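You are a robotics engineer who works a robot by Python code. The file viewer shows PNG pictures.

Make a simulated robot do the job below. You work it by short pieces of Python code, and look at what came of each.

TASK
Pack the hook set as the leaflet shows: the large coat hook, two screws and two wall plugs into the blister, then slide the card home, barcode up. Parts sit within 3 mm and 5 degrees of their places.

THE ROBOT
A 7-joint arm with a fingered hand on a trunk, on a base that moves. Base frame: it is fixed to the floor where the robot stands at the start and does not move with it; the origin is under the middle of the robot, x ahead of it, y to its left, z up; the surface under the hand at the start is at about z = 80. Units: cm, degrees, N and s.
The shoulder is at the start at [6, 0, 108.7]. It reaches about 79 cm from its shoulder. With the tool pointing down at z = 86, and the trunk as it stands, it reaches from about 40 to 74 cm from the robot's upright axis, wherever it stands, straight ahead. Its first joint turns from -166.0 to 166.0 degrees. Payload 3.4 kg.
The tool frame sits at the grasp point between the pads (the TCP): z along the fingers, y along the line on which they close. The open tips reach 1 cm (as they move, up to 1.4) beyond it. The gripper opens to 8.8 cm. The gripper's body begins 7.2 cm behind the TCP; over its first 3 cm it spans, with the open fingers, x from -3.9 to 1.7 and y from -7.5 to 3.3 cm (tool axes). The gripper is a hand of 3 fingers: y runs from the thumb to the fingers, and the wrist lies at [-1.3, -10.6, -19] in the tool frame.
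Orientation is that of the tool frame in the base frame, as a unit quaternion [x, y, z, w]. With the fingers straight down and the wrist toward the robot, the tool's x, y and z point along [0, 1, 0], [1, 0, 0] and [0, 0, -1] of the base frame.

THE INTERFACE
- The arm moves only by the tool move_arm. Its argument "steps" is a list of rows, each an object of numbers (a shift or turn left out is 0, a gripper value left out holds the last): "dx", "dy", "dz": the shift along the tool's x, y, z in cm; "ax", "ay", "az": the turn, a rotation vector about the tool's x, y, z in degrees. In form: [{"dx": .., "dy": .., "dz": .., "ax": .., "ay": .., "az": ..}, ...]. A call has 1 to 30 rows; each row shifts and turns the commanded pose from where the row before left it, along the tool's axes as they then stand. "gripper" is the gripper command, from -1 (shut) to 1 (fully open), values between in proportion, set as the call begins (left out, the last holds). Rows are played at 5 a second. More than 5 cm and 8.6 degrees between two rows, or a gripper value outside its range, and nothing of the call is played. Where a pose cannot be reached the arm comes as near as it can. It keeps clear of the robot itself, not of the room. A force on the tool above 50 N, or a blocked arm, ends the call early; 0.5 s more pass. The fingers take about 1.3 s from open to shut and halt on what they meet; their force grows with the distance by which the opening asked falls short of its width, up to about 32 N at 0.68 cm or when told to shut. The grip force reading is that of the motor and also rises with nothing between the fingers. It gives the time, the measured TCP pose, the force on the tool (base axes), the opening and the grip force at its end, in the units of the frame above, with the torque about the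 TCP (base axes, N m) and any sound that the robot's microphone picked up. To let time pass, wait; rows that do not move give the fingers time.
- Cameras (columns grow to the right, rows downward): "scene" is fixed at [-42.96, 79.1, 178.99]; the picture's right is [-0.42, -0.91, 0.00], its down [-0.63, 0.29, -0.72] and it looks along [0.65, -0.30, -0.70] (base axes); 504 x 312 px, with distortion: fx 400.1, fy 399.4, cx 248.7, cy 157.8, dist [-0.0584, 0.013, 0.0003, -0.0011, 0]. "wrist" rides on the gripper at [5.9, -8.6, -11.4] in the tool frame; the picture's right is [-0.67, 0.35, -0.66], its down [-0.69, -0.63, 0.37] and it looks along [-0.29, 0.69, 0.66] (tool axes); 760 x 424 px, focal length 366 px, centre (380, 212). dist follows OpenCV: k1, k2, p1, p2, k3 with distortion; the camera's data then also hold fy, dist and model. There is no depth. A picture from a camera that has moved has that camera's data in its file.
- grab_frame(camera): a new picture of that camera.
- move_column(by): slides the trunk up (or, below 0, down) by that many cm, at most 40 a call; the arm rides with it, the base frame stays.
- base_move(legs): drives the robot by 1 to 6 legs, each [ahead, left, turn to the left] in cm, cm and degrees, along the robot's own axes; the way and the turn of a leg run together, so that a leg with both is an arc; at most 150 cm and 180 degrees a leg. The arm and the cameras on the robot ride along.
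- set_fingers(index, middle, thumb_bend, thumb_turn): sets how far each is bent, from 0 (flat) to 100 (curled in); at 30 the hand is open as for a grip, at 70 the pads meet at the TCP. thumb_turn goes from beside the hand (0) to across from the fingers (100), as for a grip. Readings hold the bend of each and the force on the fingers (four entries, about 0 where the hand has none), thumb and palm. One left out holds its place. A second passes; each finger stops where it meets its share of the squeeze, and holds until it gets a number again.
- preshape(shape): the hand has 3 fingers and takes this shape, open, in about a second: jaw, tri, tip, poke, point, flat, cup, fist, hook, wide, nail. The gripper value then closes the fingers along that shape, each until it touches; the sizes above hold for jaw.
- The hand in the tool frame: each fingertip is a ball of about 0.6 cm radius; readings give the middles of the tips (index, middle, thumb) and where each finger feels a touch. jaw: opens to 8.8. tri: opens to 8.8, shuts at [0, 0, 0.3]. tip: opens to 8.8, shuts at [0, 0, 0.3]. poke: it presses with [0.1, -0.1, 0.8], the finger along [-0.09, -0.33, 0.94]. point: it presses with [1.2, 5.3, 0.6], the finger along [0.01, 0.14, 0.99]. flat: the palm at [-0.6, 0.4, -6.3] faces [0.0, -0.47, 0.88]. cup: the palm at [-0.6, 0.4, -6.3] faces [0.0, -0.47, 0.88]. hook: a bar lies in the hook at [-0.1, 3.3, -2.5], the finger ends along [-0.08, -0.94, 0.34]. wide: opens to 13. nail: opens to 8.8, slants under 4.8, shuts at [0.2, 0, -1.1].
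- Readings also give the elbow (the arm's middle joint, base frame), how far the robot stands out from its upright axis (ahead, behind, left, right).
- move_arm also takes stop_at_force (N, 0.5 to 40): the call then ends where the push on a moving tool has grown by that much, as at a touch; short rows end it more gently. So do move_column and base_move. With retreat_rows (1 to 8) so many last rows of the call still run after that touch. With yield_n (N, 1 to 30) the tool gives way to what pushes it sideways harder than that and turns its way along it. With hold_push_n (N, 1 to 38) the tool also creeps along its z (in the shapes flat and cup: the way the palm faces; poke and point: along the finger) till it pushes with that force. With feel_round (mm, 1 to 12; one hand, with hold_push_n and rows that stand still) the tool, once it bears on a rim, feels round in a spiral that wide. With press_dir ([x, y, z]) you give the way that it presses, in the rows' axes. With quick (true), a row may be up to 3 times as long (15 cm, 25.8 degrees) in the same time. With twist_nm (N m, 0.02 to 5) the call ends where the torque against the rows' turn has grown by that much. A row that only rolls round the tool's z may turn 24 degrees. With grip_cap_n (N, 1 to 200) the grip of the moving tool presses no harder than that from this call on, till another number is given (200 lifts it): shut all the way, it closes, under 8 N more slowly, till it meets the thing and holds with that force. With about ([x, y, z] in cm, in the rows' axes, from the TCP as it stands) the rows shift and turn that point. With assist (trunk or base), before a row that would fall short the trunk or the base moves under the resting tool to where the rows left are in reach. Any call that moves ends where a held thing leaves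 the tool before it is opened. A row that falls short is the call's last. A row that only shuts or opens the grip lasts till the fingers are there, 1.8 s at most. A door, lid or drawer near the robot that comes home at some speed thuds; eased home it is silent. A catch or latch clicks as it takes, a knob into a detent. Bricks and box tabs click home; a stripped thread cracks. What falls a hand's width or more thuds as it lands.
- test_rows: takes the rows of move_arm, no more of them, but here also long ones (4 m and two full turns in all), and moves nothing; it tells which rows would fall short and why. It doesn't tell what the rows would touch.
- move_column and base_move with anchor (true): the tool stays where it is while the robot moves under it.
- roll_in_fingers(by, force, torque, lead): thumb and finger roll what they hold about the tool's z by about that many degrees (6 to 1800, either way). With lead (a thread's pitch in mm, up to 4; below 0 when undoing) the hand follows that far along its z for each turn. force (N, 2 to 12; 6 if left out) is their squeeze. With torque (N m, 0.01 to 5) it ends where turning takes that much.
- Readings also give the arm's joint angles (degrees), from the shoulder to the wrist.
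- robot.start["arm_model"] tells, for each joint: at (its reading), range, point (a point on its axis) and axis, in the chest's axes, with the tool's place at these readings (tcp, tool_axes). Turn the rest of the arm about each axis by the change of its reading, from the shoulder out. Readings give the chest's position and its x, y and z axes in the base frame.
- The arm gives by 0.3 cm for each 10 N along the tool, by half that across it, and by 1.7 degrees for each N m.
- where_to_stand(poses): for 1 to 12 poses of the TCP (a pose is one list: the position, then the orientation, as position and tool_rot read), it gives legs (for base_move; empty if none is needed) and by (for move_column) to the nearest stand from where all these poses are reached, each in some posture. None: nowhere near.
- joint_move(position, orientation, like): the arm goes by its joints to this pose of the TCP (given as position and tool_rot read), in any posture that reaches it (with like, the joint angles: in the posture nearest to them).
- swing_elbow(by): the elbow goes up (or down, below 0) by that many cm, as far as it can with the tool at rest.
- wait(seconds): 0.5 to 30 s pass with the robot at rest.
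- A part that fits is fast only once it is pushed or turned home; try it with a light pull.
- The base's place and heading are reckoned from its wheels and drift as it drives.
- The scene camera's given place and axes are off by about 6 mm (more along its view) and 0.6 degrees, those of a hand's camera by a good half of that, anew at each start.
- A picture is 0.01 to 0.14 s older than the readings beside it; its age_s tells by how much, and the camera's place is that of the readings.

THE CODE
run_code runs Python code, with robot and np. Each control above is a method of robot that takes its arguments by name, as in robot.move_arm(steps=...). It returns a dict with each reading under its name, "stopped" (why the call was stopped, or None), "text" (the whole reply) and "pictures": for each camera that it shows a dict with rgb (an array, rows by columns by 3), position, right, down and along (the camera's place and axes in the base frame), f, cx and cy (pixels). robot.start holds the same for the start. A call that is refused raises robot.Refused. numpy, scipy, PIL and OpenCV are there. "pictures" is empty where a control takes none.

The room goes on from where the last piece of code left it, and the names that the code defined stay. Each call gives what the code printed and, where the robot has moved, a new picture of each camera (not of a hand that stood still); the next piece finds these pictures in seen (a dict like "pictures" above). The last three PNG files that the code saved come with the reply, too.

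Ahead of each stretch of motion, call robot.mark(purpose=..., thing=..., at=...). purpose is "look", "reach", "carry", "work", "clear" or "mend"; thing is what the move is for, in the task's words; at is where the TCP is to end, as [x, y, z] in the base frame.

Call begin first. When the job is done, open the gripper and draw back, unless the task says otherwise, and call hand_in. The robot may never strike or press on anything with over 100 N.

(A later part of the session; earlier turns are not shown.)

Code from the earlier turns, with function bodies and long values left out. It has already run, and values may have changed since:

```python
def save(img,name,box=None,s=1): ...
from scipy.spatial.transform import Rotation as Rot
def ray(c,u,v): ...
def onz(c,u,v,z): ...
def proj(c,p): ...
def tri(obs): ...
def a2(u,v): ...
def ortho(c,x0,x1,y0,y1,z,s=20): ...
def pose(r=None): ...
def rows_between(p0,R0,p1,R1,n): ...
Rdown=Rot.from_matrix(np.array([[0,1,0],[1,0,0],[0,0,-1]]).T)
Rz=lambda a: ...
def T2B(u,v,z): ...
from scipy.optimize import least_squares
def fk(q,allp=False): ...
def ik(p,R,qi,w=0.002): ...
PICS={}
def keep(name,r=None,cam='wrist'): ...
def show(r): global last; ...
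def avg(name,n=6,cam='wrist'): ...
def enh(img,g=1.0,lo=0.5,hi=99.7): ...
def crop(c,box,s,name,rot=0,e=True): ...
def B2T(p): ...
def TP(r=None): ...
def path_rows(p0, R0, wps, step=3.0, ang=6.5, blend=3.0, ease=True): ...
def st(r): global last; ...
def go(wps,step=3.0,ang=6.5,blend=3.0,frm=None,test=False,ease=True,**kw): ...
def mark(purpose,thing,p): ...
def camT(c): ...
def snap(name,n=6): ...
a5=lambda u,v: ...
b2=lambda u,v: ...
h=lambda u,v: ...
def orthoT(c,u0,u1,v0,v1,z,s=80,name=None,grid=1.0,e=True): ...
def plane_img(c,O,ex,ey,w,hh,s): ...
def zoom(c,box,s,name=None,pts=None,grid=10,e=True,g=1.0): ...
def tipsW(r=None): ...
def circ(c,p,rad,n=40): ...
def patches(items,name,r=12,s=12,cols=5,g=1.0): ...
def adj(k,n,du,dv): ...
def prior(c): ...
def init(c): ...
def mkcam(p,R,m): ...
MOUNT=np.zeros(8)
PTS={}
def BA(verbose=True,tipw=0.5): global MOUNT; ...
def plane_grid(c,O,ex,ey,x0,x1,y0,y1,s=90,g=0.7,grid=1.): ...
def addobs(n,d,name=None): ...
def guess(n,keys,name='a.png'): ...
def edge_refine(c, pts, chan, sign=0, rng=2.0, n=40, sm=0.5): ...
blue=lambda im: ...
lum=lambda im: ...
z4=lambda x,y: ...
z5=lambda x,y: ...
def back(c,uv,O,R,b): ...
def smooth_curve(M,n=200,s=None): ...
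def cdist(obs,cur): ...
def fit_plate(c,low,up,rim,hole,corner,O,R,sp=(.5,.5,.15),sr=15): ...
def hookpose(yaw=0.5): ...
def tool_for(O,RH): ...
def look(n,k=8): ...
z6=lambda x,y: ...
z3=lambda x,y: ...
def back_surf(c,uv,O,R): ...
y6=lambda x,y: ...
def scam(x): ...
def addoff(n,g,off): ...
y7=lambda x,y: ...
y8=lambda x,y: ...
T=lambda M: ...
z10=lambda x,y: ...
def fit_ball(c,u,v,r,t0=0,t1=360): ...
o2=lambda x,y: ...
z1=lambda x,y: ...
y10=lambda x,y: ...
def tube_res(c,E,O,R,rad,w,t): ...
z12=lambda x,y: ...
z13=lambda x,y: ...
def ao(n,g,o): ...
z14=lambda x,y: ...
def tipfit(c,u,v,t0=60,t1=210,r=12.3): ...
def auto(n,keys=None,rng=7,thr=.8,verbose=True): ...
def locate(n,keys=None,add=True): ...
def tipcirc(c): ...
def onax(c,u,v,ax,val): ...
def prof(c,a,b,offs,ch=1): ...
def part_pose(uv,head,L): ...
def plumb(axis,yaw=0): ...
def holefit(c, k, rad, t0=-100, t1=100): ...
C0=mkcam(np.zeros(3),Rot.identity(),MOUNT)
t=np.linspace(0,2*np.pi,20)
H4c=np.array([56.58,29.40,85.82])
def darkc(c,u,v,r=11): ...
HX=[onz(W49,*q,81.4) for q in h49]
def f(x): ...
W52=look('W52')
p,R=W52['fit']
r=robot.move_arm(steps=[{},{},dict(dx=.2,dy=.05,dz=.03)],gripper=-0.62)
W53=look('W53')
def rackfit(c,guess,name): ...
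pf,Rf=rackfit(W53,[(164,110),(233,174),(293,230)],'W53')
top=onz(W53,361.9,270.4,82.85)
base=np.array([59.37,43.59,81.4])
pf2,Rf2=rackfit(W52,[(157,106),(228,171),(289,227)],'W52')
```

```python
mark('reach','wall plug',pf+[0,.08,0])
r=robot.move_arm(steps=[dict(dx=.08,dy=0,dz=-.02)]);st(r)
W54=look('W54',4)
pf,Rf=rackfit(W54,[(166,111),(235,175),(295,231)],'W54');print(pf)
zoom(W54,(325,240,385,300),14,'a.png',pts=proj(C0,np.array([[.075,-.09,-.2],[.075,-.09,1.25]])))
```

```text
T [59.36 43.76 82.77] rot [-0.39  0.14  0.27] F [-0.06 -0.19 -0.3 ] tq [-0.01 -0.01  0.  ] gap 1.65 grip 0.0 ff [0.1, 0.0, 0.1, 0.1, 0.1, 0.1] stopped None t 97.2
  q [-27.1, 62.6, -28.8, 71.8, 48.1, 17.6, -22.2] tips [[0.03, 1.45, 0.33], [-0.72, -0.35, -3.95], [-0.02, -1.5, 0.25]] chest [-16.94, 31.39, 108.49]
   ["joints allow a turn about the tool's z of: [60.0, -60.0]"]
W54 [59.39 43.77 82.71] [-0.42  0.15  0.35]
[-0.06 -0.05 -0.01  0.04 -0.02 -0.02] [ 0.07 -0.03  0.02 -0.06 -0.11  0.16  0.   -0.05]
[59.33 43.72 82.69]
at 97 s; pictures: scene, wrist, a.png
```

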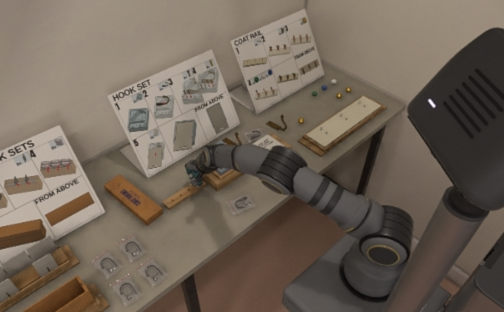

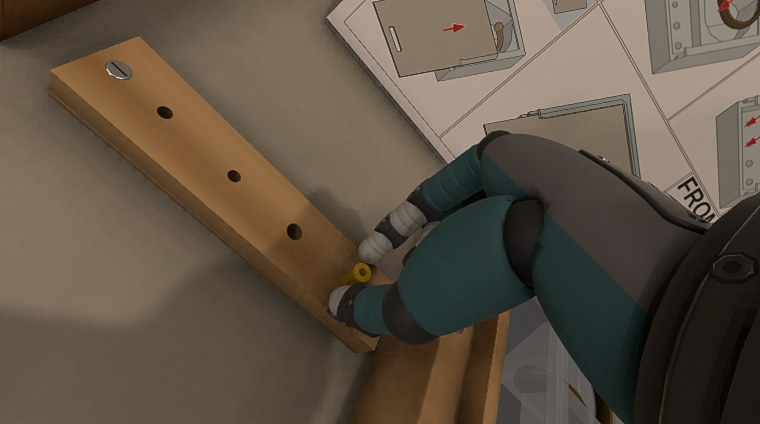

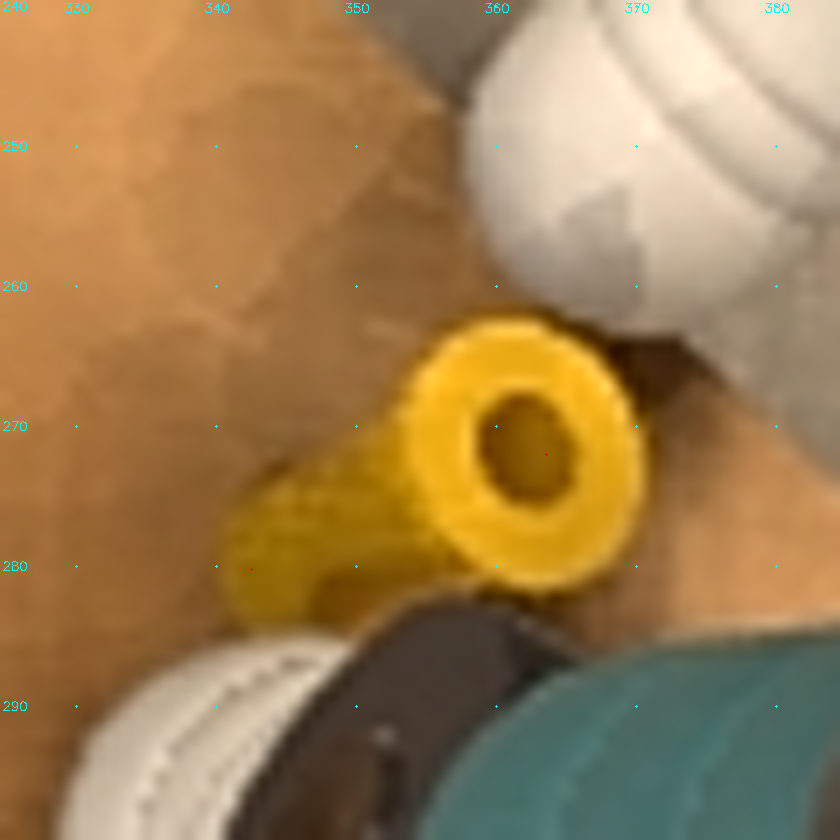

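```python
r=robot.move_arm(steps=[{},{},{}],gripper=-1,grip_cap_n=2);st(r)
W55=look('W55',4)
pf,Rf=rackfit(W55,[(166,111),(235,175),(295,231)],'W55');print(pf)
zoom(W55,(325,240,385,300),14,'a.png',pts=proj(C0,np.array([[.075,-.09,-.2],[.075,-.09,1.25]])))
```

```text
T [59.41 43.84 82.73] rot [-0.39  0.14  0.27] F [-0.09 -0.6  -0.5 ] tq [-0.01 -0.04  0.  ] gap 0.34 grip 2.0 ff [2.1, 0.0, 0.0, 0.0, 2.1, 0.0] stopped None t 98.4
  q [-27.1, 62.8, -28.9, 71.5, 48.0, 17.7, -22.0] tips [[0.17, 0.71, 0.39], [-0.75, -0.28, -4.17], [0.07, -0.81, 0.23]] chest [-16.94, 31.39, 108.49]
   ['mean force: [0.08, 0.43, 0.38]', 'touch: [[0.08, 0.27, 0.28], -, [-0.05, -0.26, 0.19]]', "joints allow a turn about the tool's z of: [60.0, -60.0]"]
W55 [59.46 43.8  82.71] [-0.39  0.18  0.32]
[-0.05 -0.07 -0.07  0.03 -0.02  0.01] [ 0.11 -0.01  0.04 -0.05 -0.15  0.16 -0.04 -0.07]
[59.41 43.73 82.65]
at 98 s; pictures: scene, wrist, a.png
```

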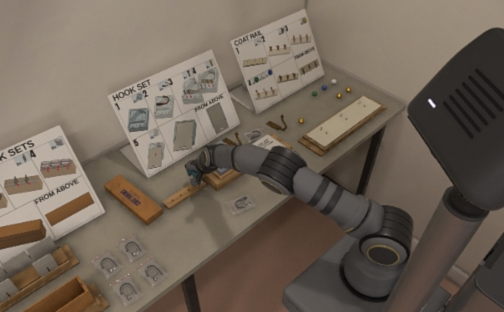

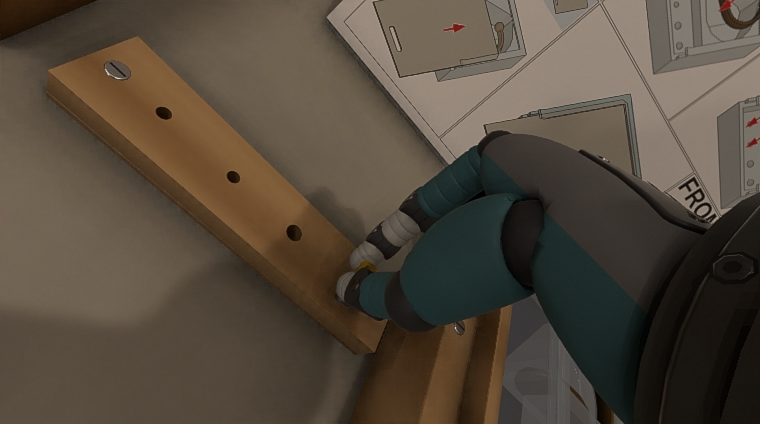

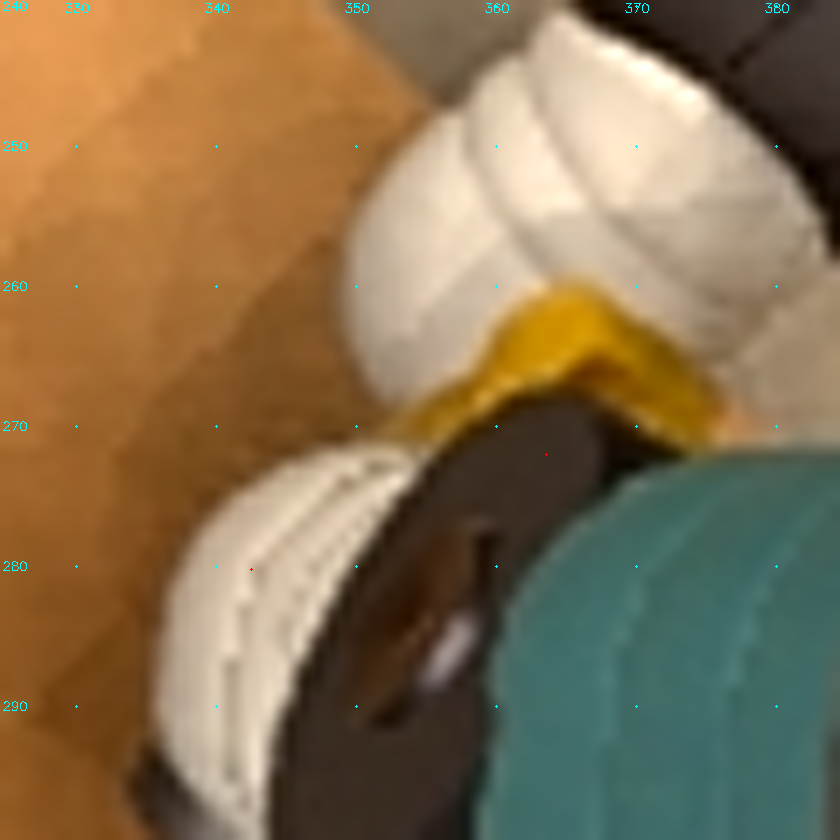

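```python
mark('carry','wall plug',H4c+[0,0,1.9])
r=go([(pf+[0,0,2.7],Rf)],step=.8,frm=(pf,Rf))
W56=look('W56');locate('W56')
zoom(W56,(300,230,400,330),8,'a.png',pts=proj(C0,np.array([[.0,-.0,-.2],[.0,-.0,2.3]])))
```

```text
T [59.39 43.88 85.3 ] rot [-0.39  0.14  0.27] F [-0.79  0.15  0.1 ] tq [-0.02  0.04  0.02] gap 0.41 grip 2.0 ff [1.9, 0.0, 0.0, 0.0, 1.8, 0.0] stopped None t 99.9
  q [-29.7, 60.0, -32.8, 73.1, 49.6, 20.8, -22.3] tips [[0.11, 0.77, 0.47], [-0.75, -0.28, -4.17], [0.07, -0.81, 0.23]] chest [-16.94, 31.39, 108.51]
   ['touch: [[-0.01, 0.25, 0.28], -, [0.04, -0.25, 0.14]]', "joints allow a turn about the tool's z of: [60.0, -60.0]"]
W56 [59.44 43.83 85.37] [-0.42  0.14  0.33]
W56 fit [59.32 43.78 85.32] [-0.34  0.17  0.24] corr [-0.12 -0.05 -0.04  0.08  0.04 -0.09] {'leafG': [0.1, 0.2], 'leafH': [-0.1, -0.0]}
at 100 s; pictures: scene, wrist, a.png
```

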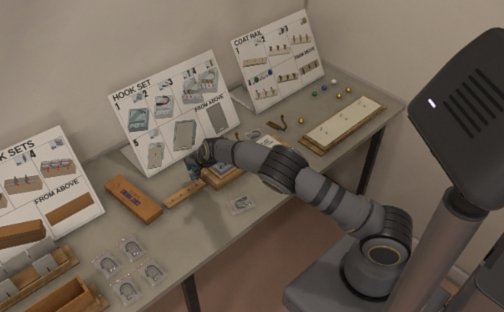

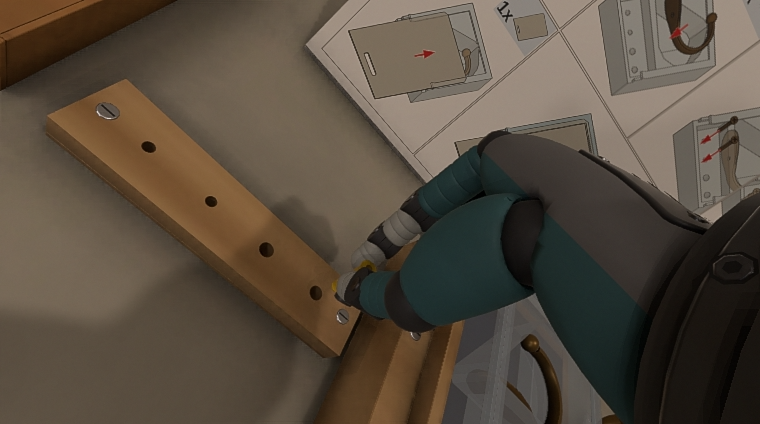

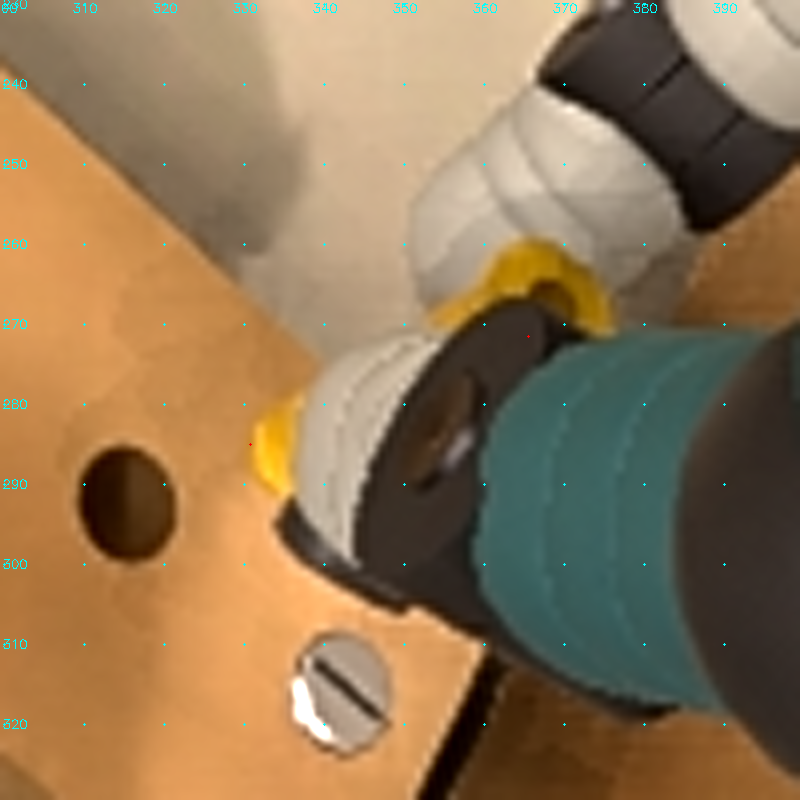

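```python
zoom(W56,(325,250,385,300),14,'a.png')
for z in(-.2,-.3,-.4):
    HEAD=onax(C0,367.6,268.3,2,z);tipT,axT=part_pose((335.8,285.8),HEAD,2.5);print(HEAD,tipT,axT, HEAD+axT*(0.25-z))
```

```text
[-0.02  0.19 -0.2 ] [-0.23  0.14  2.29] [-0.09 -0.02  1.  ] [-0.05  0.18  0.25]
[ 0.03  0.11 -0.3 ] [-0.19  0.08  2.19] [-0.09 -0.02  1.  ] [-0.01  0.11  0.25]
[ 0.09  0.04 -0.4 ] [-0.14  0.01  2.09] [-0.09 -0.01  1.  ] [0.03 0.03 0.25]
at 100 s; pictures: a.png
```

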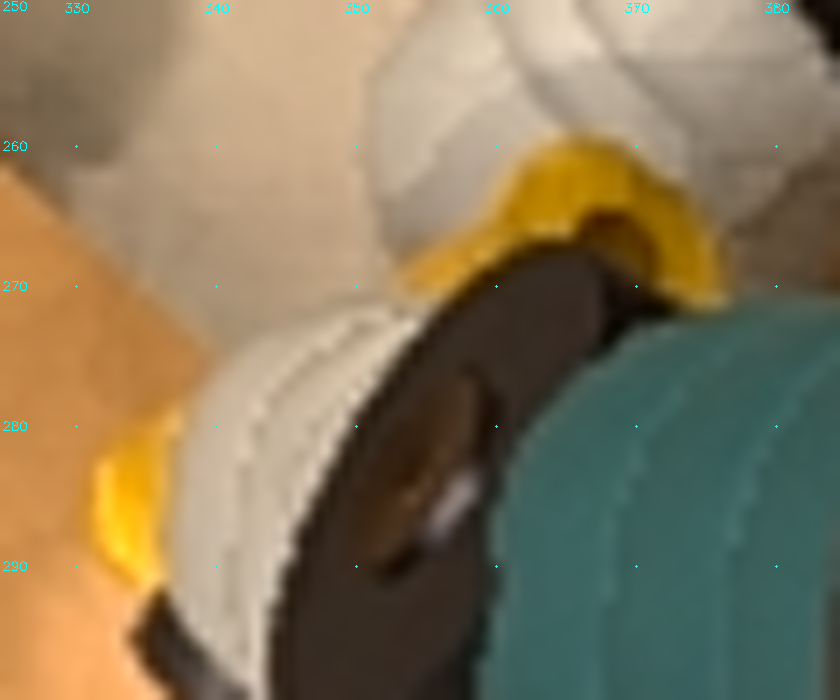

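```python
HEAD=onax(C0,367.6,268.3,2,-.35);tipT,axT=part_pose((335.8,285.8),HEAD,2.5);Rt=plumb(axT);print(tipT,axT,np.degrees((Rt*Rdown.inv()).as_rotvec()))
p,R=W56['fit']
hov=H4c+[0,0,.75]-Rt.apply(tipT);print(hov)
wps=[(np.array([59.0,43.0,91.3]),Rdown),(np.array([hov[0],hov[1],91.3]),Rt),(hov,Rt)]
go(wps,step=2.5,blend=2.5,frm=(p,R),test=True)
mark('carry','wall plug',H4c+[0,0,-.5]-Rt.apply(tipT))
r=go(wps,step=2.5,blend=2.5,frm=(p,R))
W57=look('W57');locate('W57')
p,R=W57['fit'];print('tip',p+R.apply(tipT))
zoom(W57,(290,240,390,340),8,'a.png',pts=proj(W57,H4c+.35*np.c_[np.cos(t),np.sin(t),0*t]))
```

```text
[-0.16  0.04  2.14] [-0.09 -0.01  1.  ] [ 5.14 -0.7   0.  ]
[56.51 29.37 88.72]
10 every row is in reach
fingertips at the last pose, as now bent (base frame): [[45.6, 45.7, 88.3], [44.9, 44.2, 92.8], [44.1, 45.1, 88.5]]
T [56.61 29.34 88.78] rot [ 5.22 -0.73 -0.05] F [-0.95 -0.01  0.  ] tq [ 0.03 -0.01 -0.01] gap 0.05 grip 1.9 ff [2.1, 0.0, 0.1, 0.0, 2.2, 0.1] stopped None t 102.3
  q [-2.7, 46.6, -17.7, 84.3, 62.0, 23.2, -56.8] tips [[0.15, 0.7, 0.42], [-0.75, -0.28, -4.17], [-0.18, -0.77, 0.33]] chest [-16.91, 31.57, 108.73]
   ['touch: [[-0.13, 0.34, 0.31], -, [-0.16, -0.26, 0.2]]', "joints allow a turn about the tool's z of: [90.0, -70.0]"]
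W57 [56.67 29.36 88.77] [ 5.21 -0.81  0.04]
W57 fit [56.67 29.41 88.79] [ 5.12 -0.92  0.03] corr [ 0.    0.05  0.01 -0.09 -0.11 -0.01] {'nestscrew': [-0.5, -0.1], 'rackscrewR': [0.3, 0.6], 'nestBLtop': [-0.1, -0.5], 'leafL': [0.2, 0.1]}
tip [56.75 29.44 86.64]
at 102 s; pictures: scene, wrist, a.png
```

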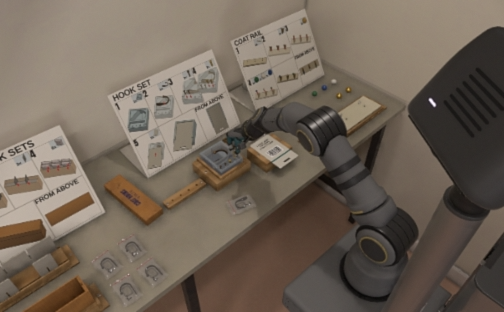

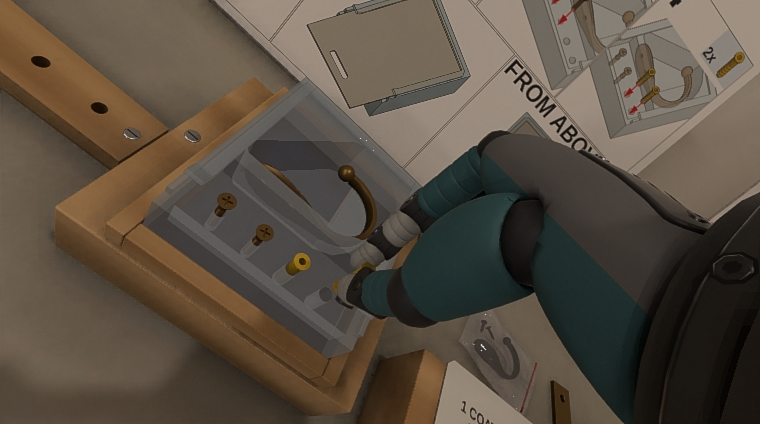

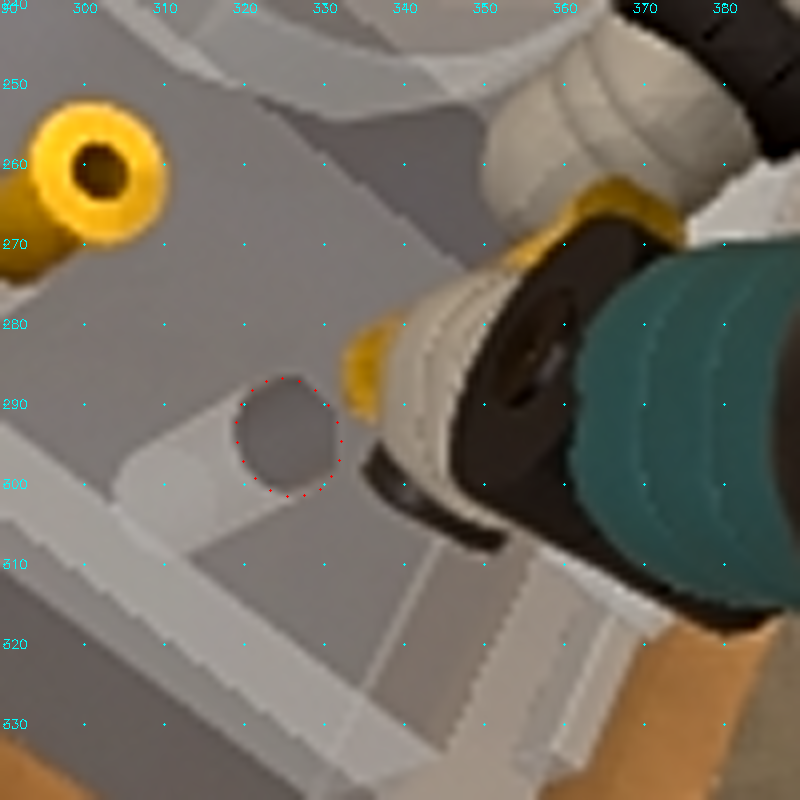

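```python
print(holefit(W57,'H4',.35))
zoom(W57,(325,250,385,300),14,'a.png')
for z in(-.15,-.25,-.35):
    HEAD=onax(C0,366.3,271.0,2,z);tipT,axT=part_pose((337.2,286.2),HEAD,2.5);print(HEAD,tipT,axT, HEAD+axT*(0.25-z), p+R.apply(tipT))
```

```text
(array([325.34, 293.82]), array([56.58, 29.42,  0.34]))
[-0.04  0.08 -0.15] [-0.32  0.2   2.33] [-0.11  0.05  0.99] [-0.09  0.1   0.25] [56.91 29.3  86.44]
[ 0.01  0.01 -0.25] [-0.27  0.14  2.23] [-0.11  0.05  0.99] [-0.05  0.03  0.25] [56.84 29.34 86.54]
[ 0.06 -0.07 -0.35] [-0.23  0.07  2.13] [-0.11  0.06  0.99] [-0.01 -0.04  0.25] [56.78 29.37 86.65]
at 102 s; pictures: a.png
```

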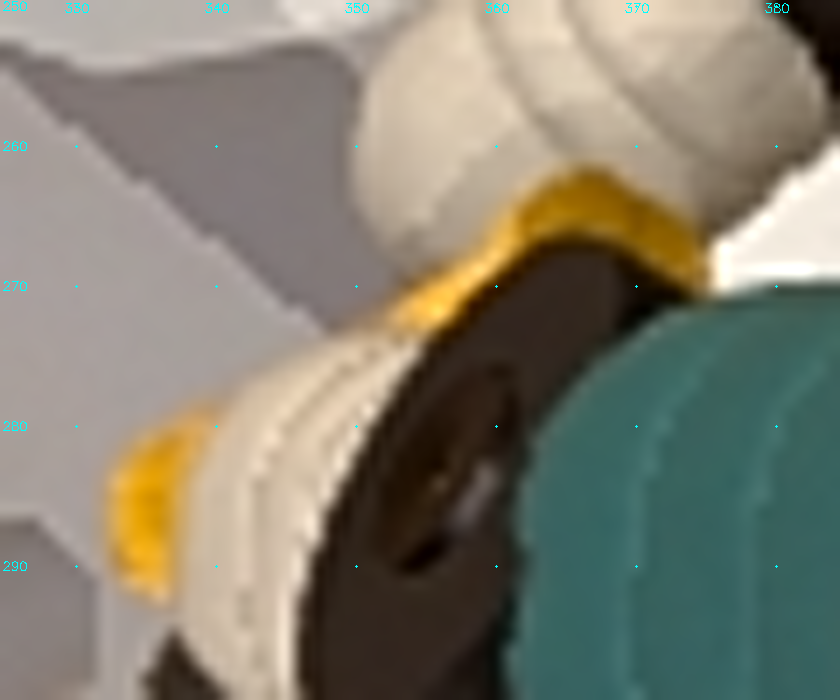

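```python
H4c=np.array([56.58,29.42,85.82])
HEAD=onax(C0,366.3,271.0,2,-.25);tipT,axT=part_pose((337.2,286.2),HEAD,2.5)
tg=H4c+[0,0,.08]-R.apply(tipT);print(tg)
r=go([(np.array([tg[0],tg[1],tg[2]+.3]),R),(tg,R)],step=.4,blend=.15,frm=(p,R),stop_at_force=3)
W58=look('W58');locate('W58')
p,R=W58['fit'];print('tip',p+R.apply(tipT))
zoom(W58,(310,250,385,310),12,'a.png',pts=proj(W58,H4c+.35*np.c_[np.cos(t),np.sin(t),0*t]))
```

```text
[56.41 29.49 88.14]
T [56.19 29.42 88.1 ] rot [ 5.22 -0.73 -0.05] F [-0.26  0.19  0.  ] tq [ 0.01 -0.    0.02] gap 0.11 grip 2.0 ff [2.1, 0.1, 0.0, 0.0, 2.1, 0.0] stopped None t 103.4
  q [-1.7, 46.6, -16.1, 85.4, 63.2, 21.9, -59.0] tips [[0.15, 0.7, 0.42], [-0.75, -0.28, -4.17], [0.0, -0.82, 0.24]] chest [-16.92, 31.56, 108.72]
   ['touch: [[-0.1, 0.39, 0.34], -, [-0.1, -0.31, 0.21]]', "joints allow a turn about the tool's z of: [100.0, -70.0]"]
W58 [56.26 29.43 88.13] [ 5.24 -0.82 -0.02]
W58 fit [56.28 29.44 88.12] [ 5.15 -0.86 -0.  ] corr [ 0.03  0.01 -0.01 -0.09 -0.04  0.01] {'nestscrew': [-0.1, -0.0], 'rackscrewR': [0.2, 0.2], 'nestBLtop': [-0.2, -0.5], 'leafL': [0.1, 0.1]}
tip [56.45 29.37 85.88]
at 103 s; pictures: scene, wrist, a.png
```

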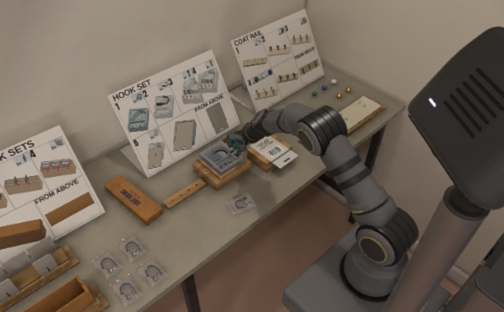

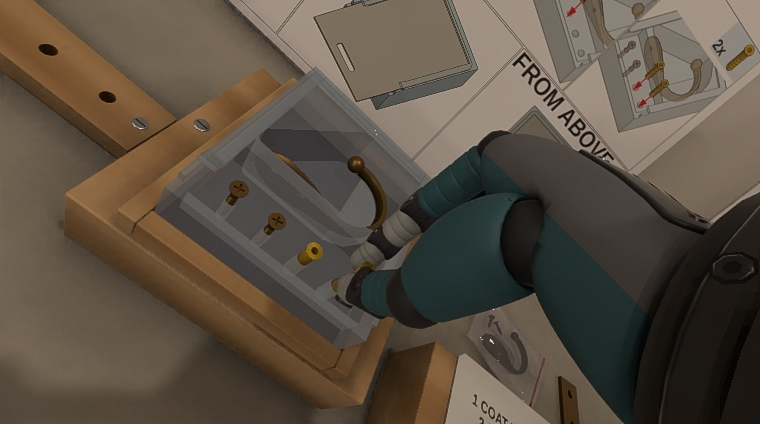

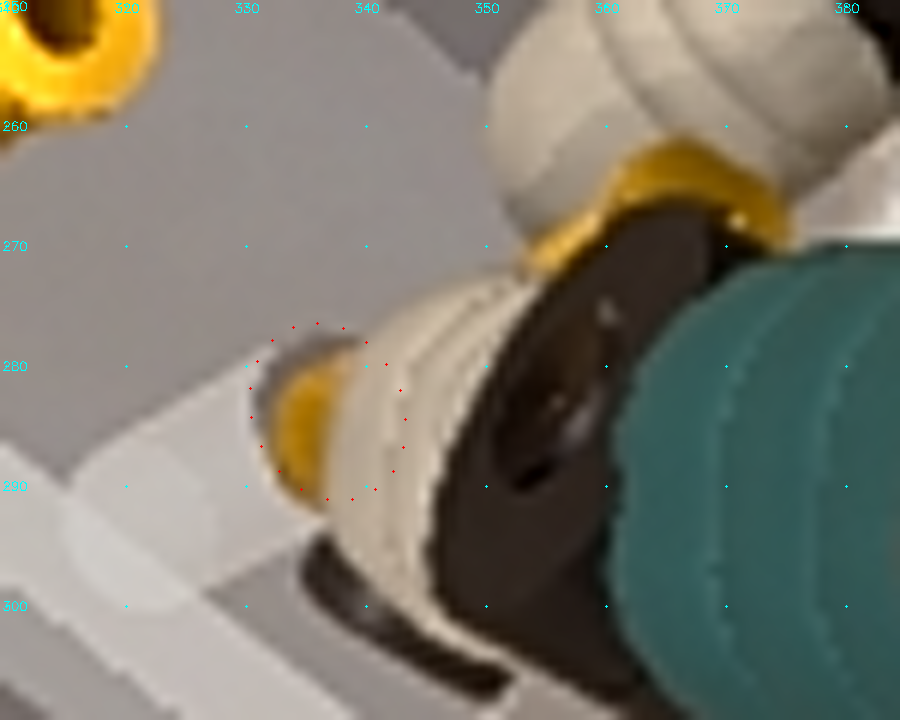

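```python
a=p+np.array([.09,.04,-.04]);tg=p+np.array([.09,.04,-.62])
r=go([(a,R),(tg,R)],step=.2,blend=.03,frm=(p,R),stop_at_force=3)
W59=look('W59');locate('W59')
p,R=W59['fit'];print('tip',p+R.apply(tipT))
zoom(W59,(310,250,385,310),12,'a.png',pts=proj(W59,H4c+.35*np.c_[np.cos(t),np.sin(t),0*t]))
```

```text
T [56.52 29.41 87.58] rot [ 5.1  -0.96 -0.05] F [1.51 1.09 2.6 ] tq [-0.03 -0.05  0.02] gap 0.17 grip 1.7 ff [2.4, 0.0, 0.0, 0.0, 2.1, 0.0] stopped None t 104.9
  q [-1.2, 47.4, -15.3, 85.0, 63.8, 21.2, -59.8] tips [[0.15, 0.7, 0.42], [-0.75, -0.28, -4.17], [0.03, -0.67, 0.26]] chest [-16.93, 31.56, 108.73]
   ['touch: [[-0.09, 0.24, 0.34], -, [-0.16, -0.25, 0.33]]', "joints allow a turn about the tool's z of: [100.0, -70.0]"]
W59 [56.53 29.4  87.6 ] [ 5.15 -0.99  0.  ]
W59 fit [56.44 29.51 87.57] [ 5.07 -1.    0.05] corr [-0.08  0.12 -0.03 -0.08 -0.02  0.04] {'nestscrew': [-0.1, 0.0], 'rackscrewR': [0.1, 0.2], 'nestBLtop': [-0.3, -0.6], 'leafL': [0.2, 0.1]}
tip [56.62 29.44 85.32]
at 105 s; pictures: scene, wrist, a.png
```

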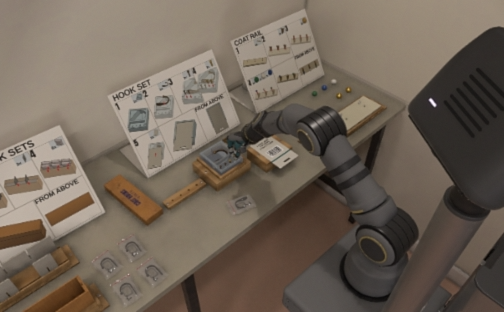

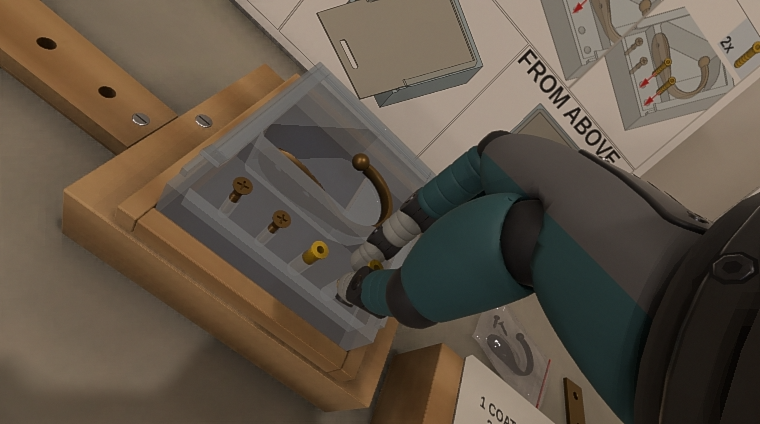

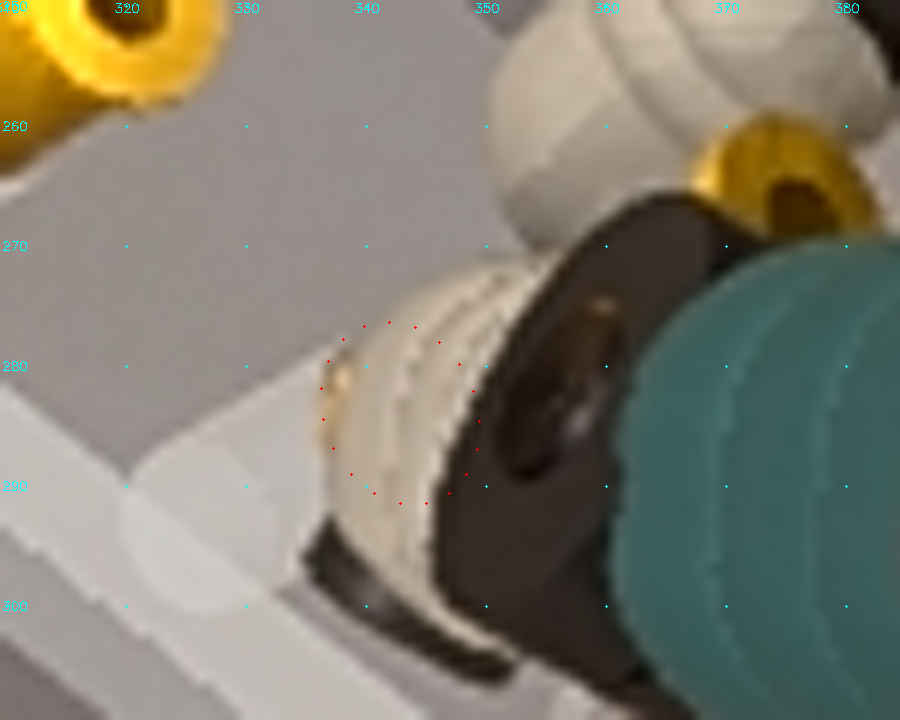

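```python
zoom(W59,(325,265,355,300),24,'a.png',pts=proj(W59,H4c+.35*np.c_[np.cos(t),np.sin(t),0*t]),grid=5)
zoom(W59,(355,250,395,280),20,'b.png',grid=5)
for z in (88.32,88.2,88.1): h=onz(W59,375.9,267.8,z);print(h,R.inv().apply(h-p))
print(onz(W59,341,283.5,85.82), p+R.apply([-.1,0,.3]))
print('plug1',onz(W59,319.7,249.5,86.8), onz(W58,313.6,250,86.8))
```

```text
[56.49 29.39 88.32] [-0.06  0.06 -0.76]
[56.59 29.34 88.2 ] [-0.12  0.16 -0.64]
[56.67 29.3  88.1 ] [-0.17  0.24 -0.55]
[56.53 29.51 85.82] [56.45 29.44 87.26]
plug1 [56.51 31.4  86.8 ] [56.52 31.42 86.8 ]
at 105 s; pictures: a.png, b.png
```

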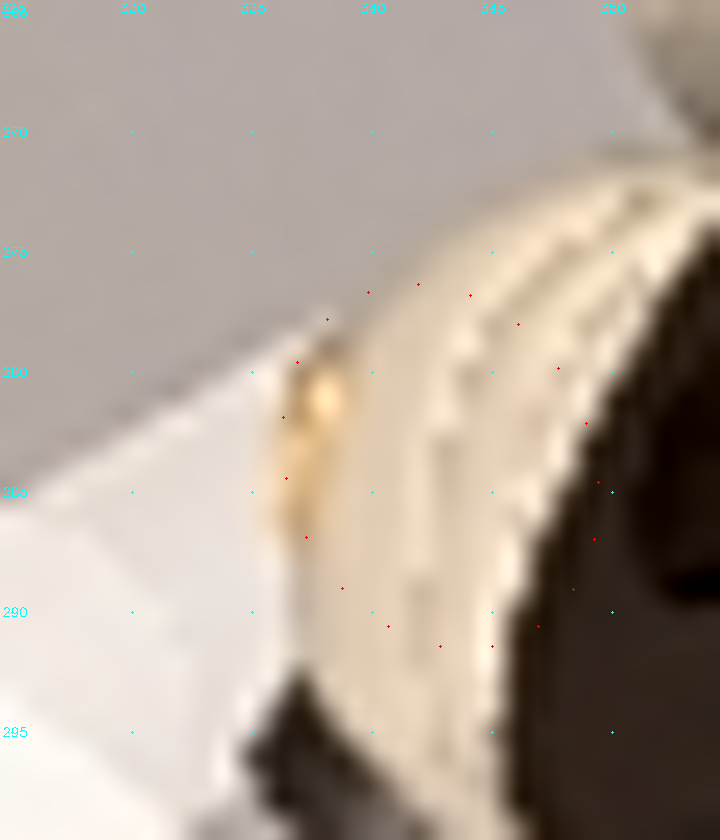

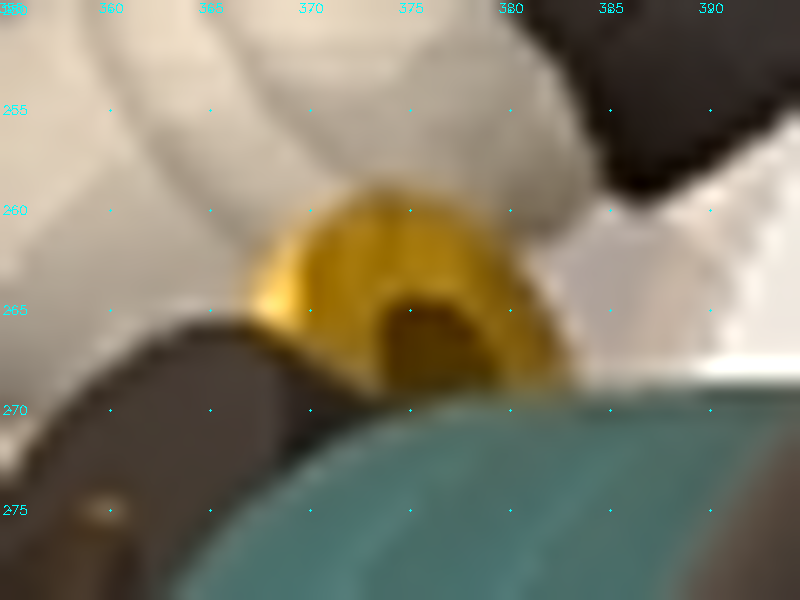

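```python
mark('mend','wall plug',p+[.07,-.08,-.2])
r=go([(p+[0,0,.18],R),(p+[.06,-.08,.18],R)],step=.2,blend=.02,frm=(p,R))
W60=look('W60');locate('W60')
p,R=W60['fit']
zoom(W60,(325,250,390,300),14,'a.png',pts=proj(W60,H4c+.35*np.c_[np.cos(t),np.sin(t),0*t]),grid=5)
```

```text
T [56.46 29.4  87.44] rot [ 5.13 -0.8   0.04] F [ 1.14 -0.37  0.7 ] tq [-0.04 -0.02 -0.02] gap 0.17 grip 1.5 ff [2.2, 0.0, 0.0, 0.0, 1.9, 0.1] stopped None t 105.6
  q [-1.1, 47.7, -15.5, 84.6, 63.6, 21.6, -59.5] tips [[0.15, 0.7, 0.42], [-0.75, -0.28, -4.17], [0.03, -0.67, 0.26]] chest [-16.91, 31.56, 108.72]
   ['touch: [[-0.08, 0.27, 0.32], -, [-0.07, -0.16, 0.29]]', "joints allow a turn about the tool's z of: [90.0, -70.0]"]
W60 [56.48 29.35 87.5 ] [ 5.19 -0.87  0.02]
W60 fit [56.49 29.35 87.49] [ 5.06 -0.92  0.03] corr [ 0.01 -0.   -0.01 -0.13 -0.05  0.01] {'nestscrew': [-0.1, -0.0], 'rackscrewR': [0.2, 0.3], 'nestBLtop': [-0.4, -0.8], 'leafL': [0.2, 0.1]}
at 106 s; pictures: scene, wrist, a.png
```

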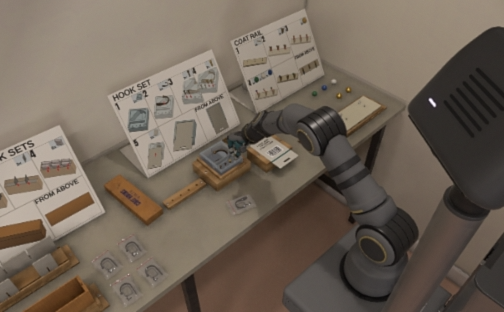

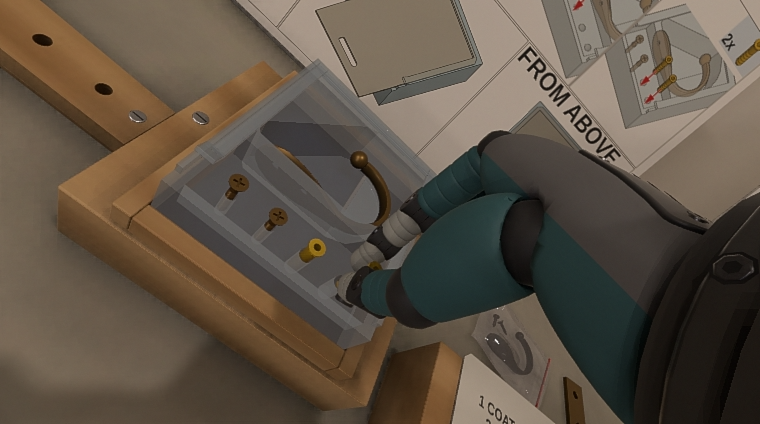

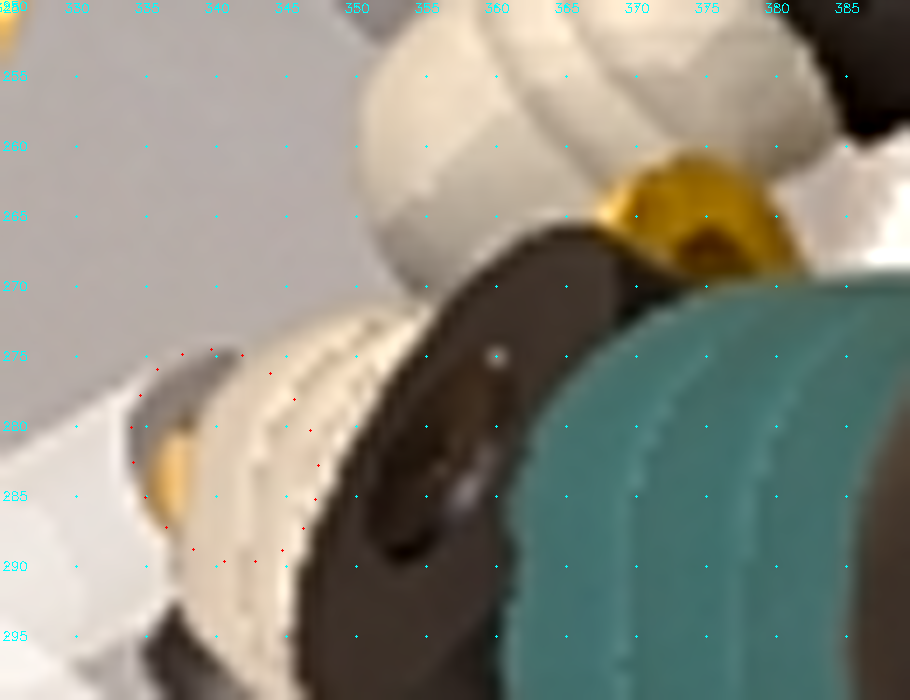

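```python
tg=p+np.array([.05,.06,-.27])
mark('carry','wall plug',tg)
r=go([(p+[.05,.06,-.07],R),(tg,R)],step=.12,blend=.02,frm=(p,R),stop_at_force=2.5)
W61=look('W61');locate('W61')
p,R=W61['fit']
zoom(W61,(325,250,390,300),14,'a.png',pts=proj(W61,H4c+.35*np.c_[np.cos(t),np.sin(t),0*t]),grid=5)
```

```text
T [56.52 29.43 87.45] rot [ 5.13 -0.8   0.04] F [-0.22 -0.03  0.5 ] tq [-0.    0.02 -0.02] gap 0.2 grip 2.3 ff [2.1, 0.1, 0.0, 0.0, 1.8, 0.0] stopped None t 106.7
  q [-1.1, 48.0, -15.3, 84.4, 63.6, 21.3, -59.5] tips [[0.15, 0.7, 0.42], [-0.75, -0.28, -4.17], [0.12, -0.71, 0.28]] chest [-16.91, 31.56, 108.72]
   ['touch: [[0.03, 0.28, 0.28], -, [-0.1, -0.23, 0.27]]', "joints allow a turn about the tool's z of: [90.0, -70.0]"]
W61 [56.57 29.48 87.39] [ 5.17 -0.86  0.05]
W61 fit [56.57 29.48 87.37] [ 5.09 -0.9   0.07] corr [ 0.01 -0.   -0.02 -0.08 -0.04  0.02] {'nestscrew': [-0.0, 0.1], 'rackscrewR': [0.1, 0.1], 'nestBLtop': [-0.4, -0.8], 'leafL': [0.2, 0.1]}
at 107 s; pictures: scene, wrist, a.png
```

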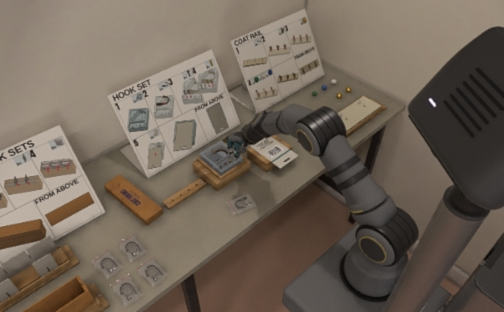

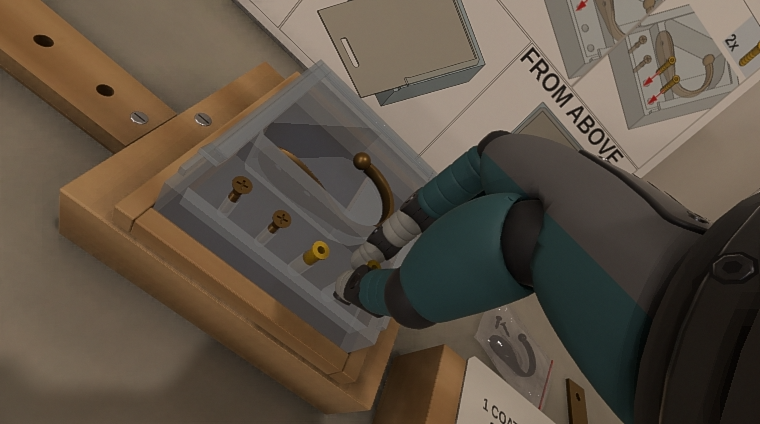

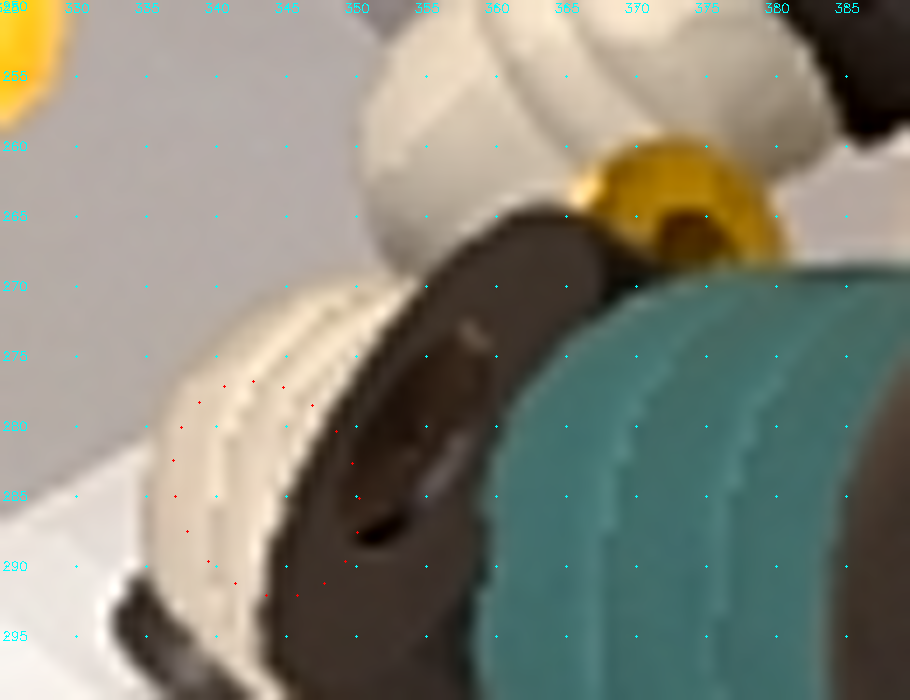

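```python
h=onax(C0,373.8,268.0,1,.05);print(h,p+R.apply(h))
r=go([(p+[-.02,-.02,-.18],R)],step=.12,frm=(p,R),stop_at_force=2.5)
W62=look('W62',4);locate('W62')
p,R=W62['fit']
zoom(W62,(325,250,390,300),14,'a.png',pts=proj(W62,H4c+.35*np.c_[np.cos(t),np.sin(t),0*t]),grid=5)
```

```text
[-0.02  0.05 -0.67] [56.61 29.4  88.04]
T [56.41 29.42 87.19] rot [ 5.13 -0.8   0.04] F [-0.7   0.43 -0.8 ] tq [0.02 0.   0.  ] gap 0.2 grip 1.9 ff [2.1, 0.1, 0.0, 0.0, 2.0, 0.0] stopped None t 107.4
  q [-0.8, 48.0, -14.9, 84.6, 63.9, 21.1, -60.0] tips [[0.15, 0.7, 0.42], [-0.75, -0.28, -4.17], [0.0, -0.7, 0.22]] chest [-16.91, 31.56, 108.72]
   ['touch: [[0.03, 0.21, 0.29], -, [-0.02, -0.14, 0.31]]', "joints allow a turn about the tool's z of: [100.0, -70.0]"]
W62 [56.54 29.39 87.17] [ 5.2  -0.86  0.1 ]
W62 fit [56.53 29.47 87.18] [ 5.14 -0.92  0.1 ] corr [-0.01  0.08  0.01 -0.05 -0.06  0.  ] {'nestscrew': [-0.0, 0.0], 'rackscrewR': [0.1, 0.2], 'nestBLtop': [-0.4, -0.7], 'leafL': [0.3, 0.1]}
at 107 s; pictures: scene, wrist, a.png
```

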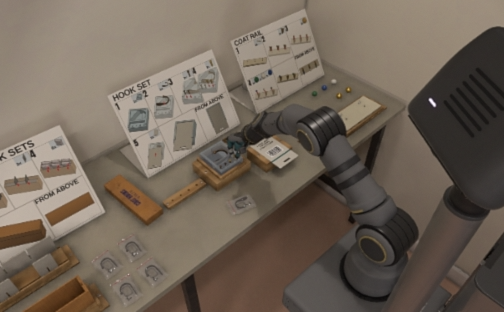

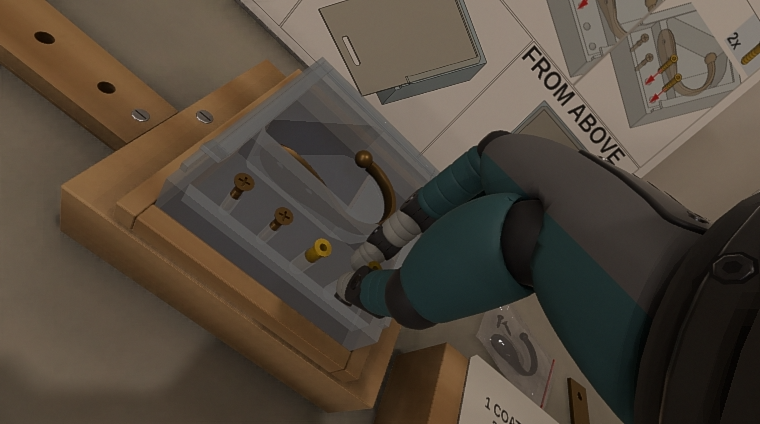

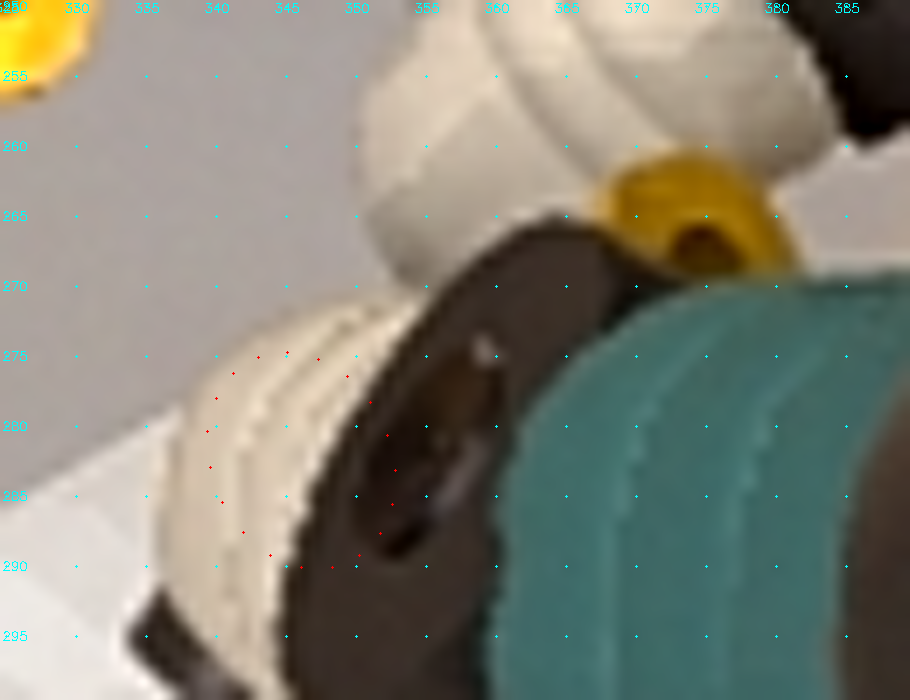

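```python
mark('clear','wall plug',np.array([56.2,29.4,91]))
r=robot.move_arm(steps=[{},{},{}],gripper=-0.77);st(r)
W63=look('W63',4);locate('W63')
p,R=W63['fit']
zoom(W63,(300,230,400,320),9,'a.png',pts=proj(W63,H4c+.35*np.c_[np.cos(t),np.sin(t),0*t]),grid=10)
```

```text
T [56.45 29.37 87.19] rot [ 5.2  -0.9   0.04] F [ 0.54 -0.59  2.3 ] tq [-0.02  0.01  0.  ] gap 0.84 grip 0.1 ff [3.0, 0.1, 0.0, 0.0, 3.8, 0.0] stopped None t 109.9
  q [-0.8, 48.1, -15.1, 84.4, 63.8, 21.2, -59.9] tips [[0.03, 1.04, 0.33], [-0.75, -0.28, -4.17], [0.0, -0.98, 0.33]] chest [-16.94, 31.55, 108.73]
   ['mean force: [0.28, 0.15, 0.83]', 'touch: [[0.09, 1.78, 0.25], -, [0.14, -1.8, 0.22]]', "joints allow a turn about the tool's z of: [100.0, -70.0]"]
W63 [56.52 29.43 87.24] [ 5.2  -0.89  0.08]
W63 fit [56.55 29.38 87.25] [ 5.16 -0.93  0.03] corr [ 0.03 -0.05  0.02 -0.04 -0.04 -0.05] {'nestscrew': [0.2, 0.2], 'rackscrewR': [-0.0, 0.0], 'nestBLtop': [-0.6, -0.8], 'leafL': [0.3, 0.2]}
at 110 s; pictures: scene, wrist, a.png
```

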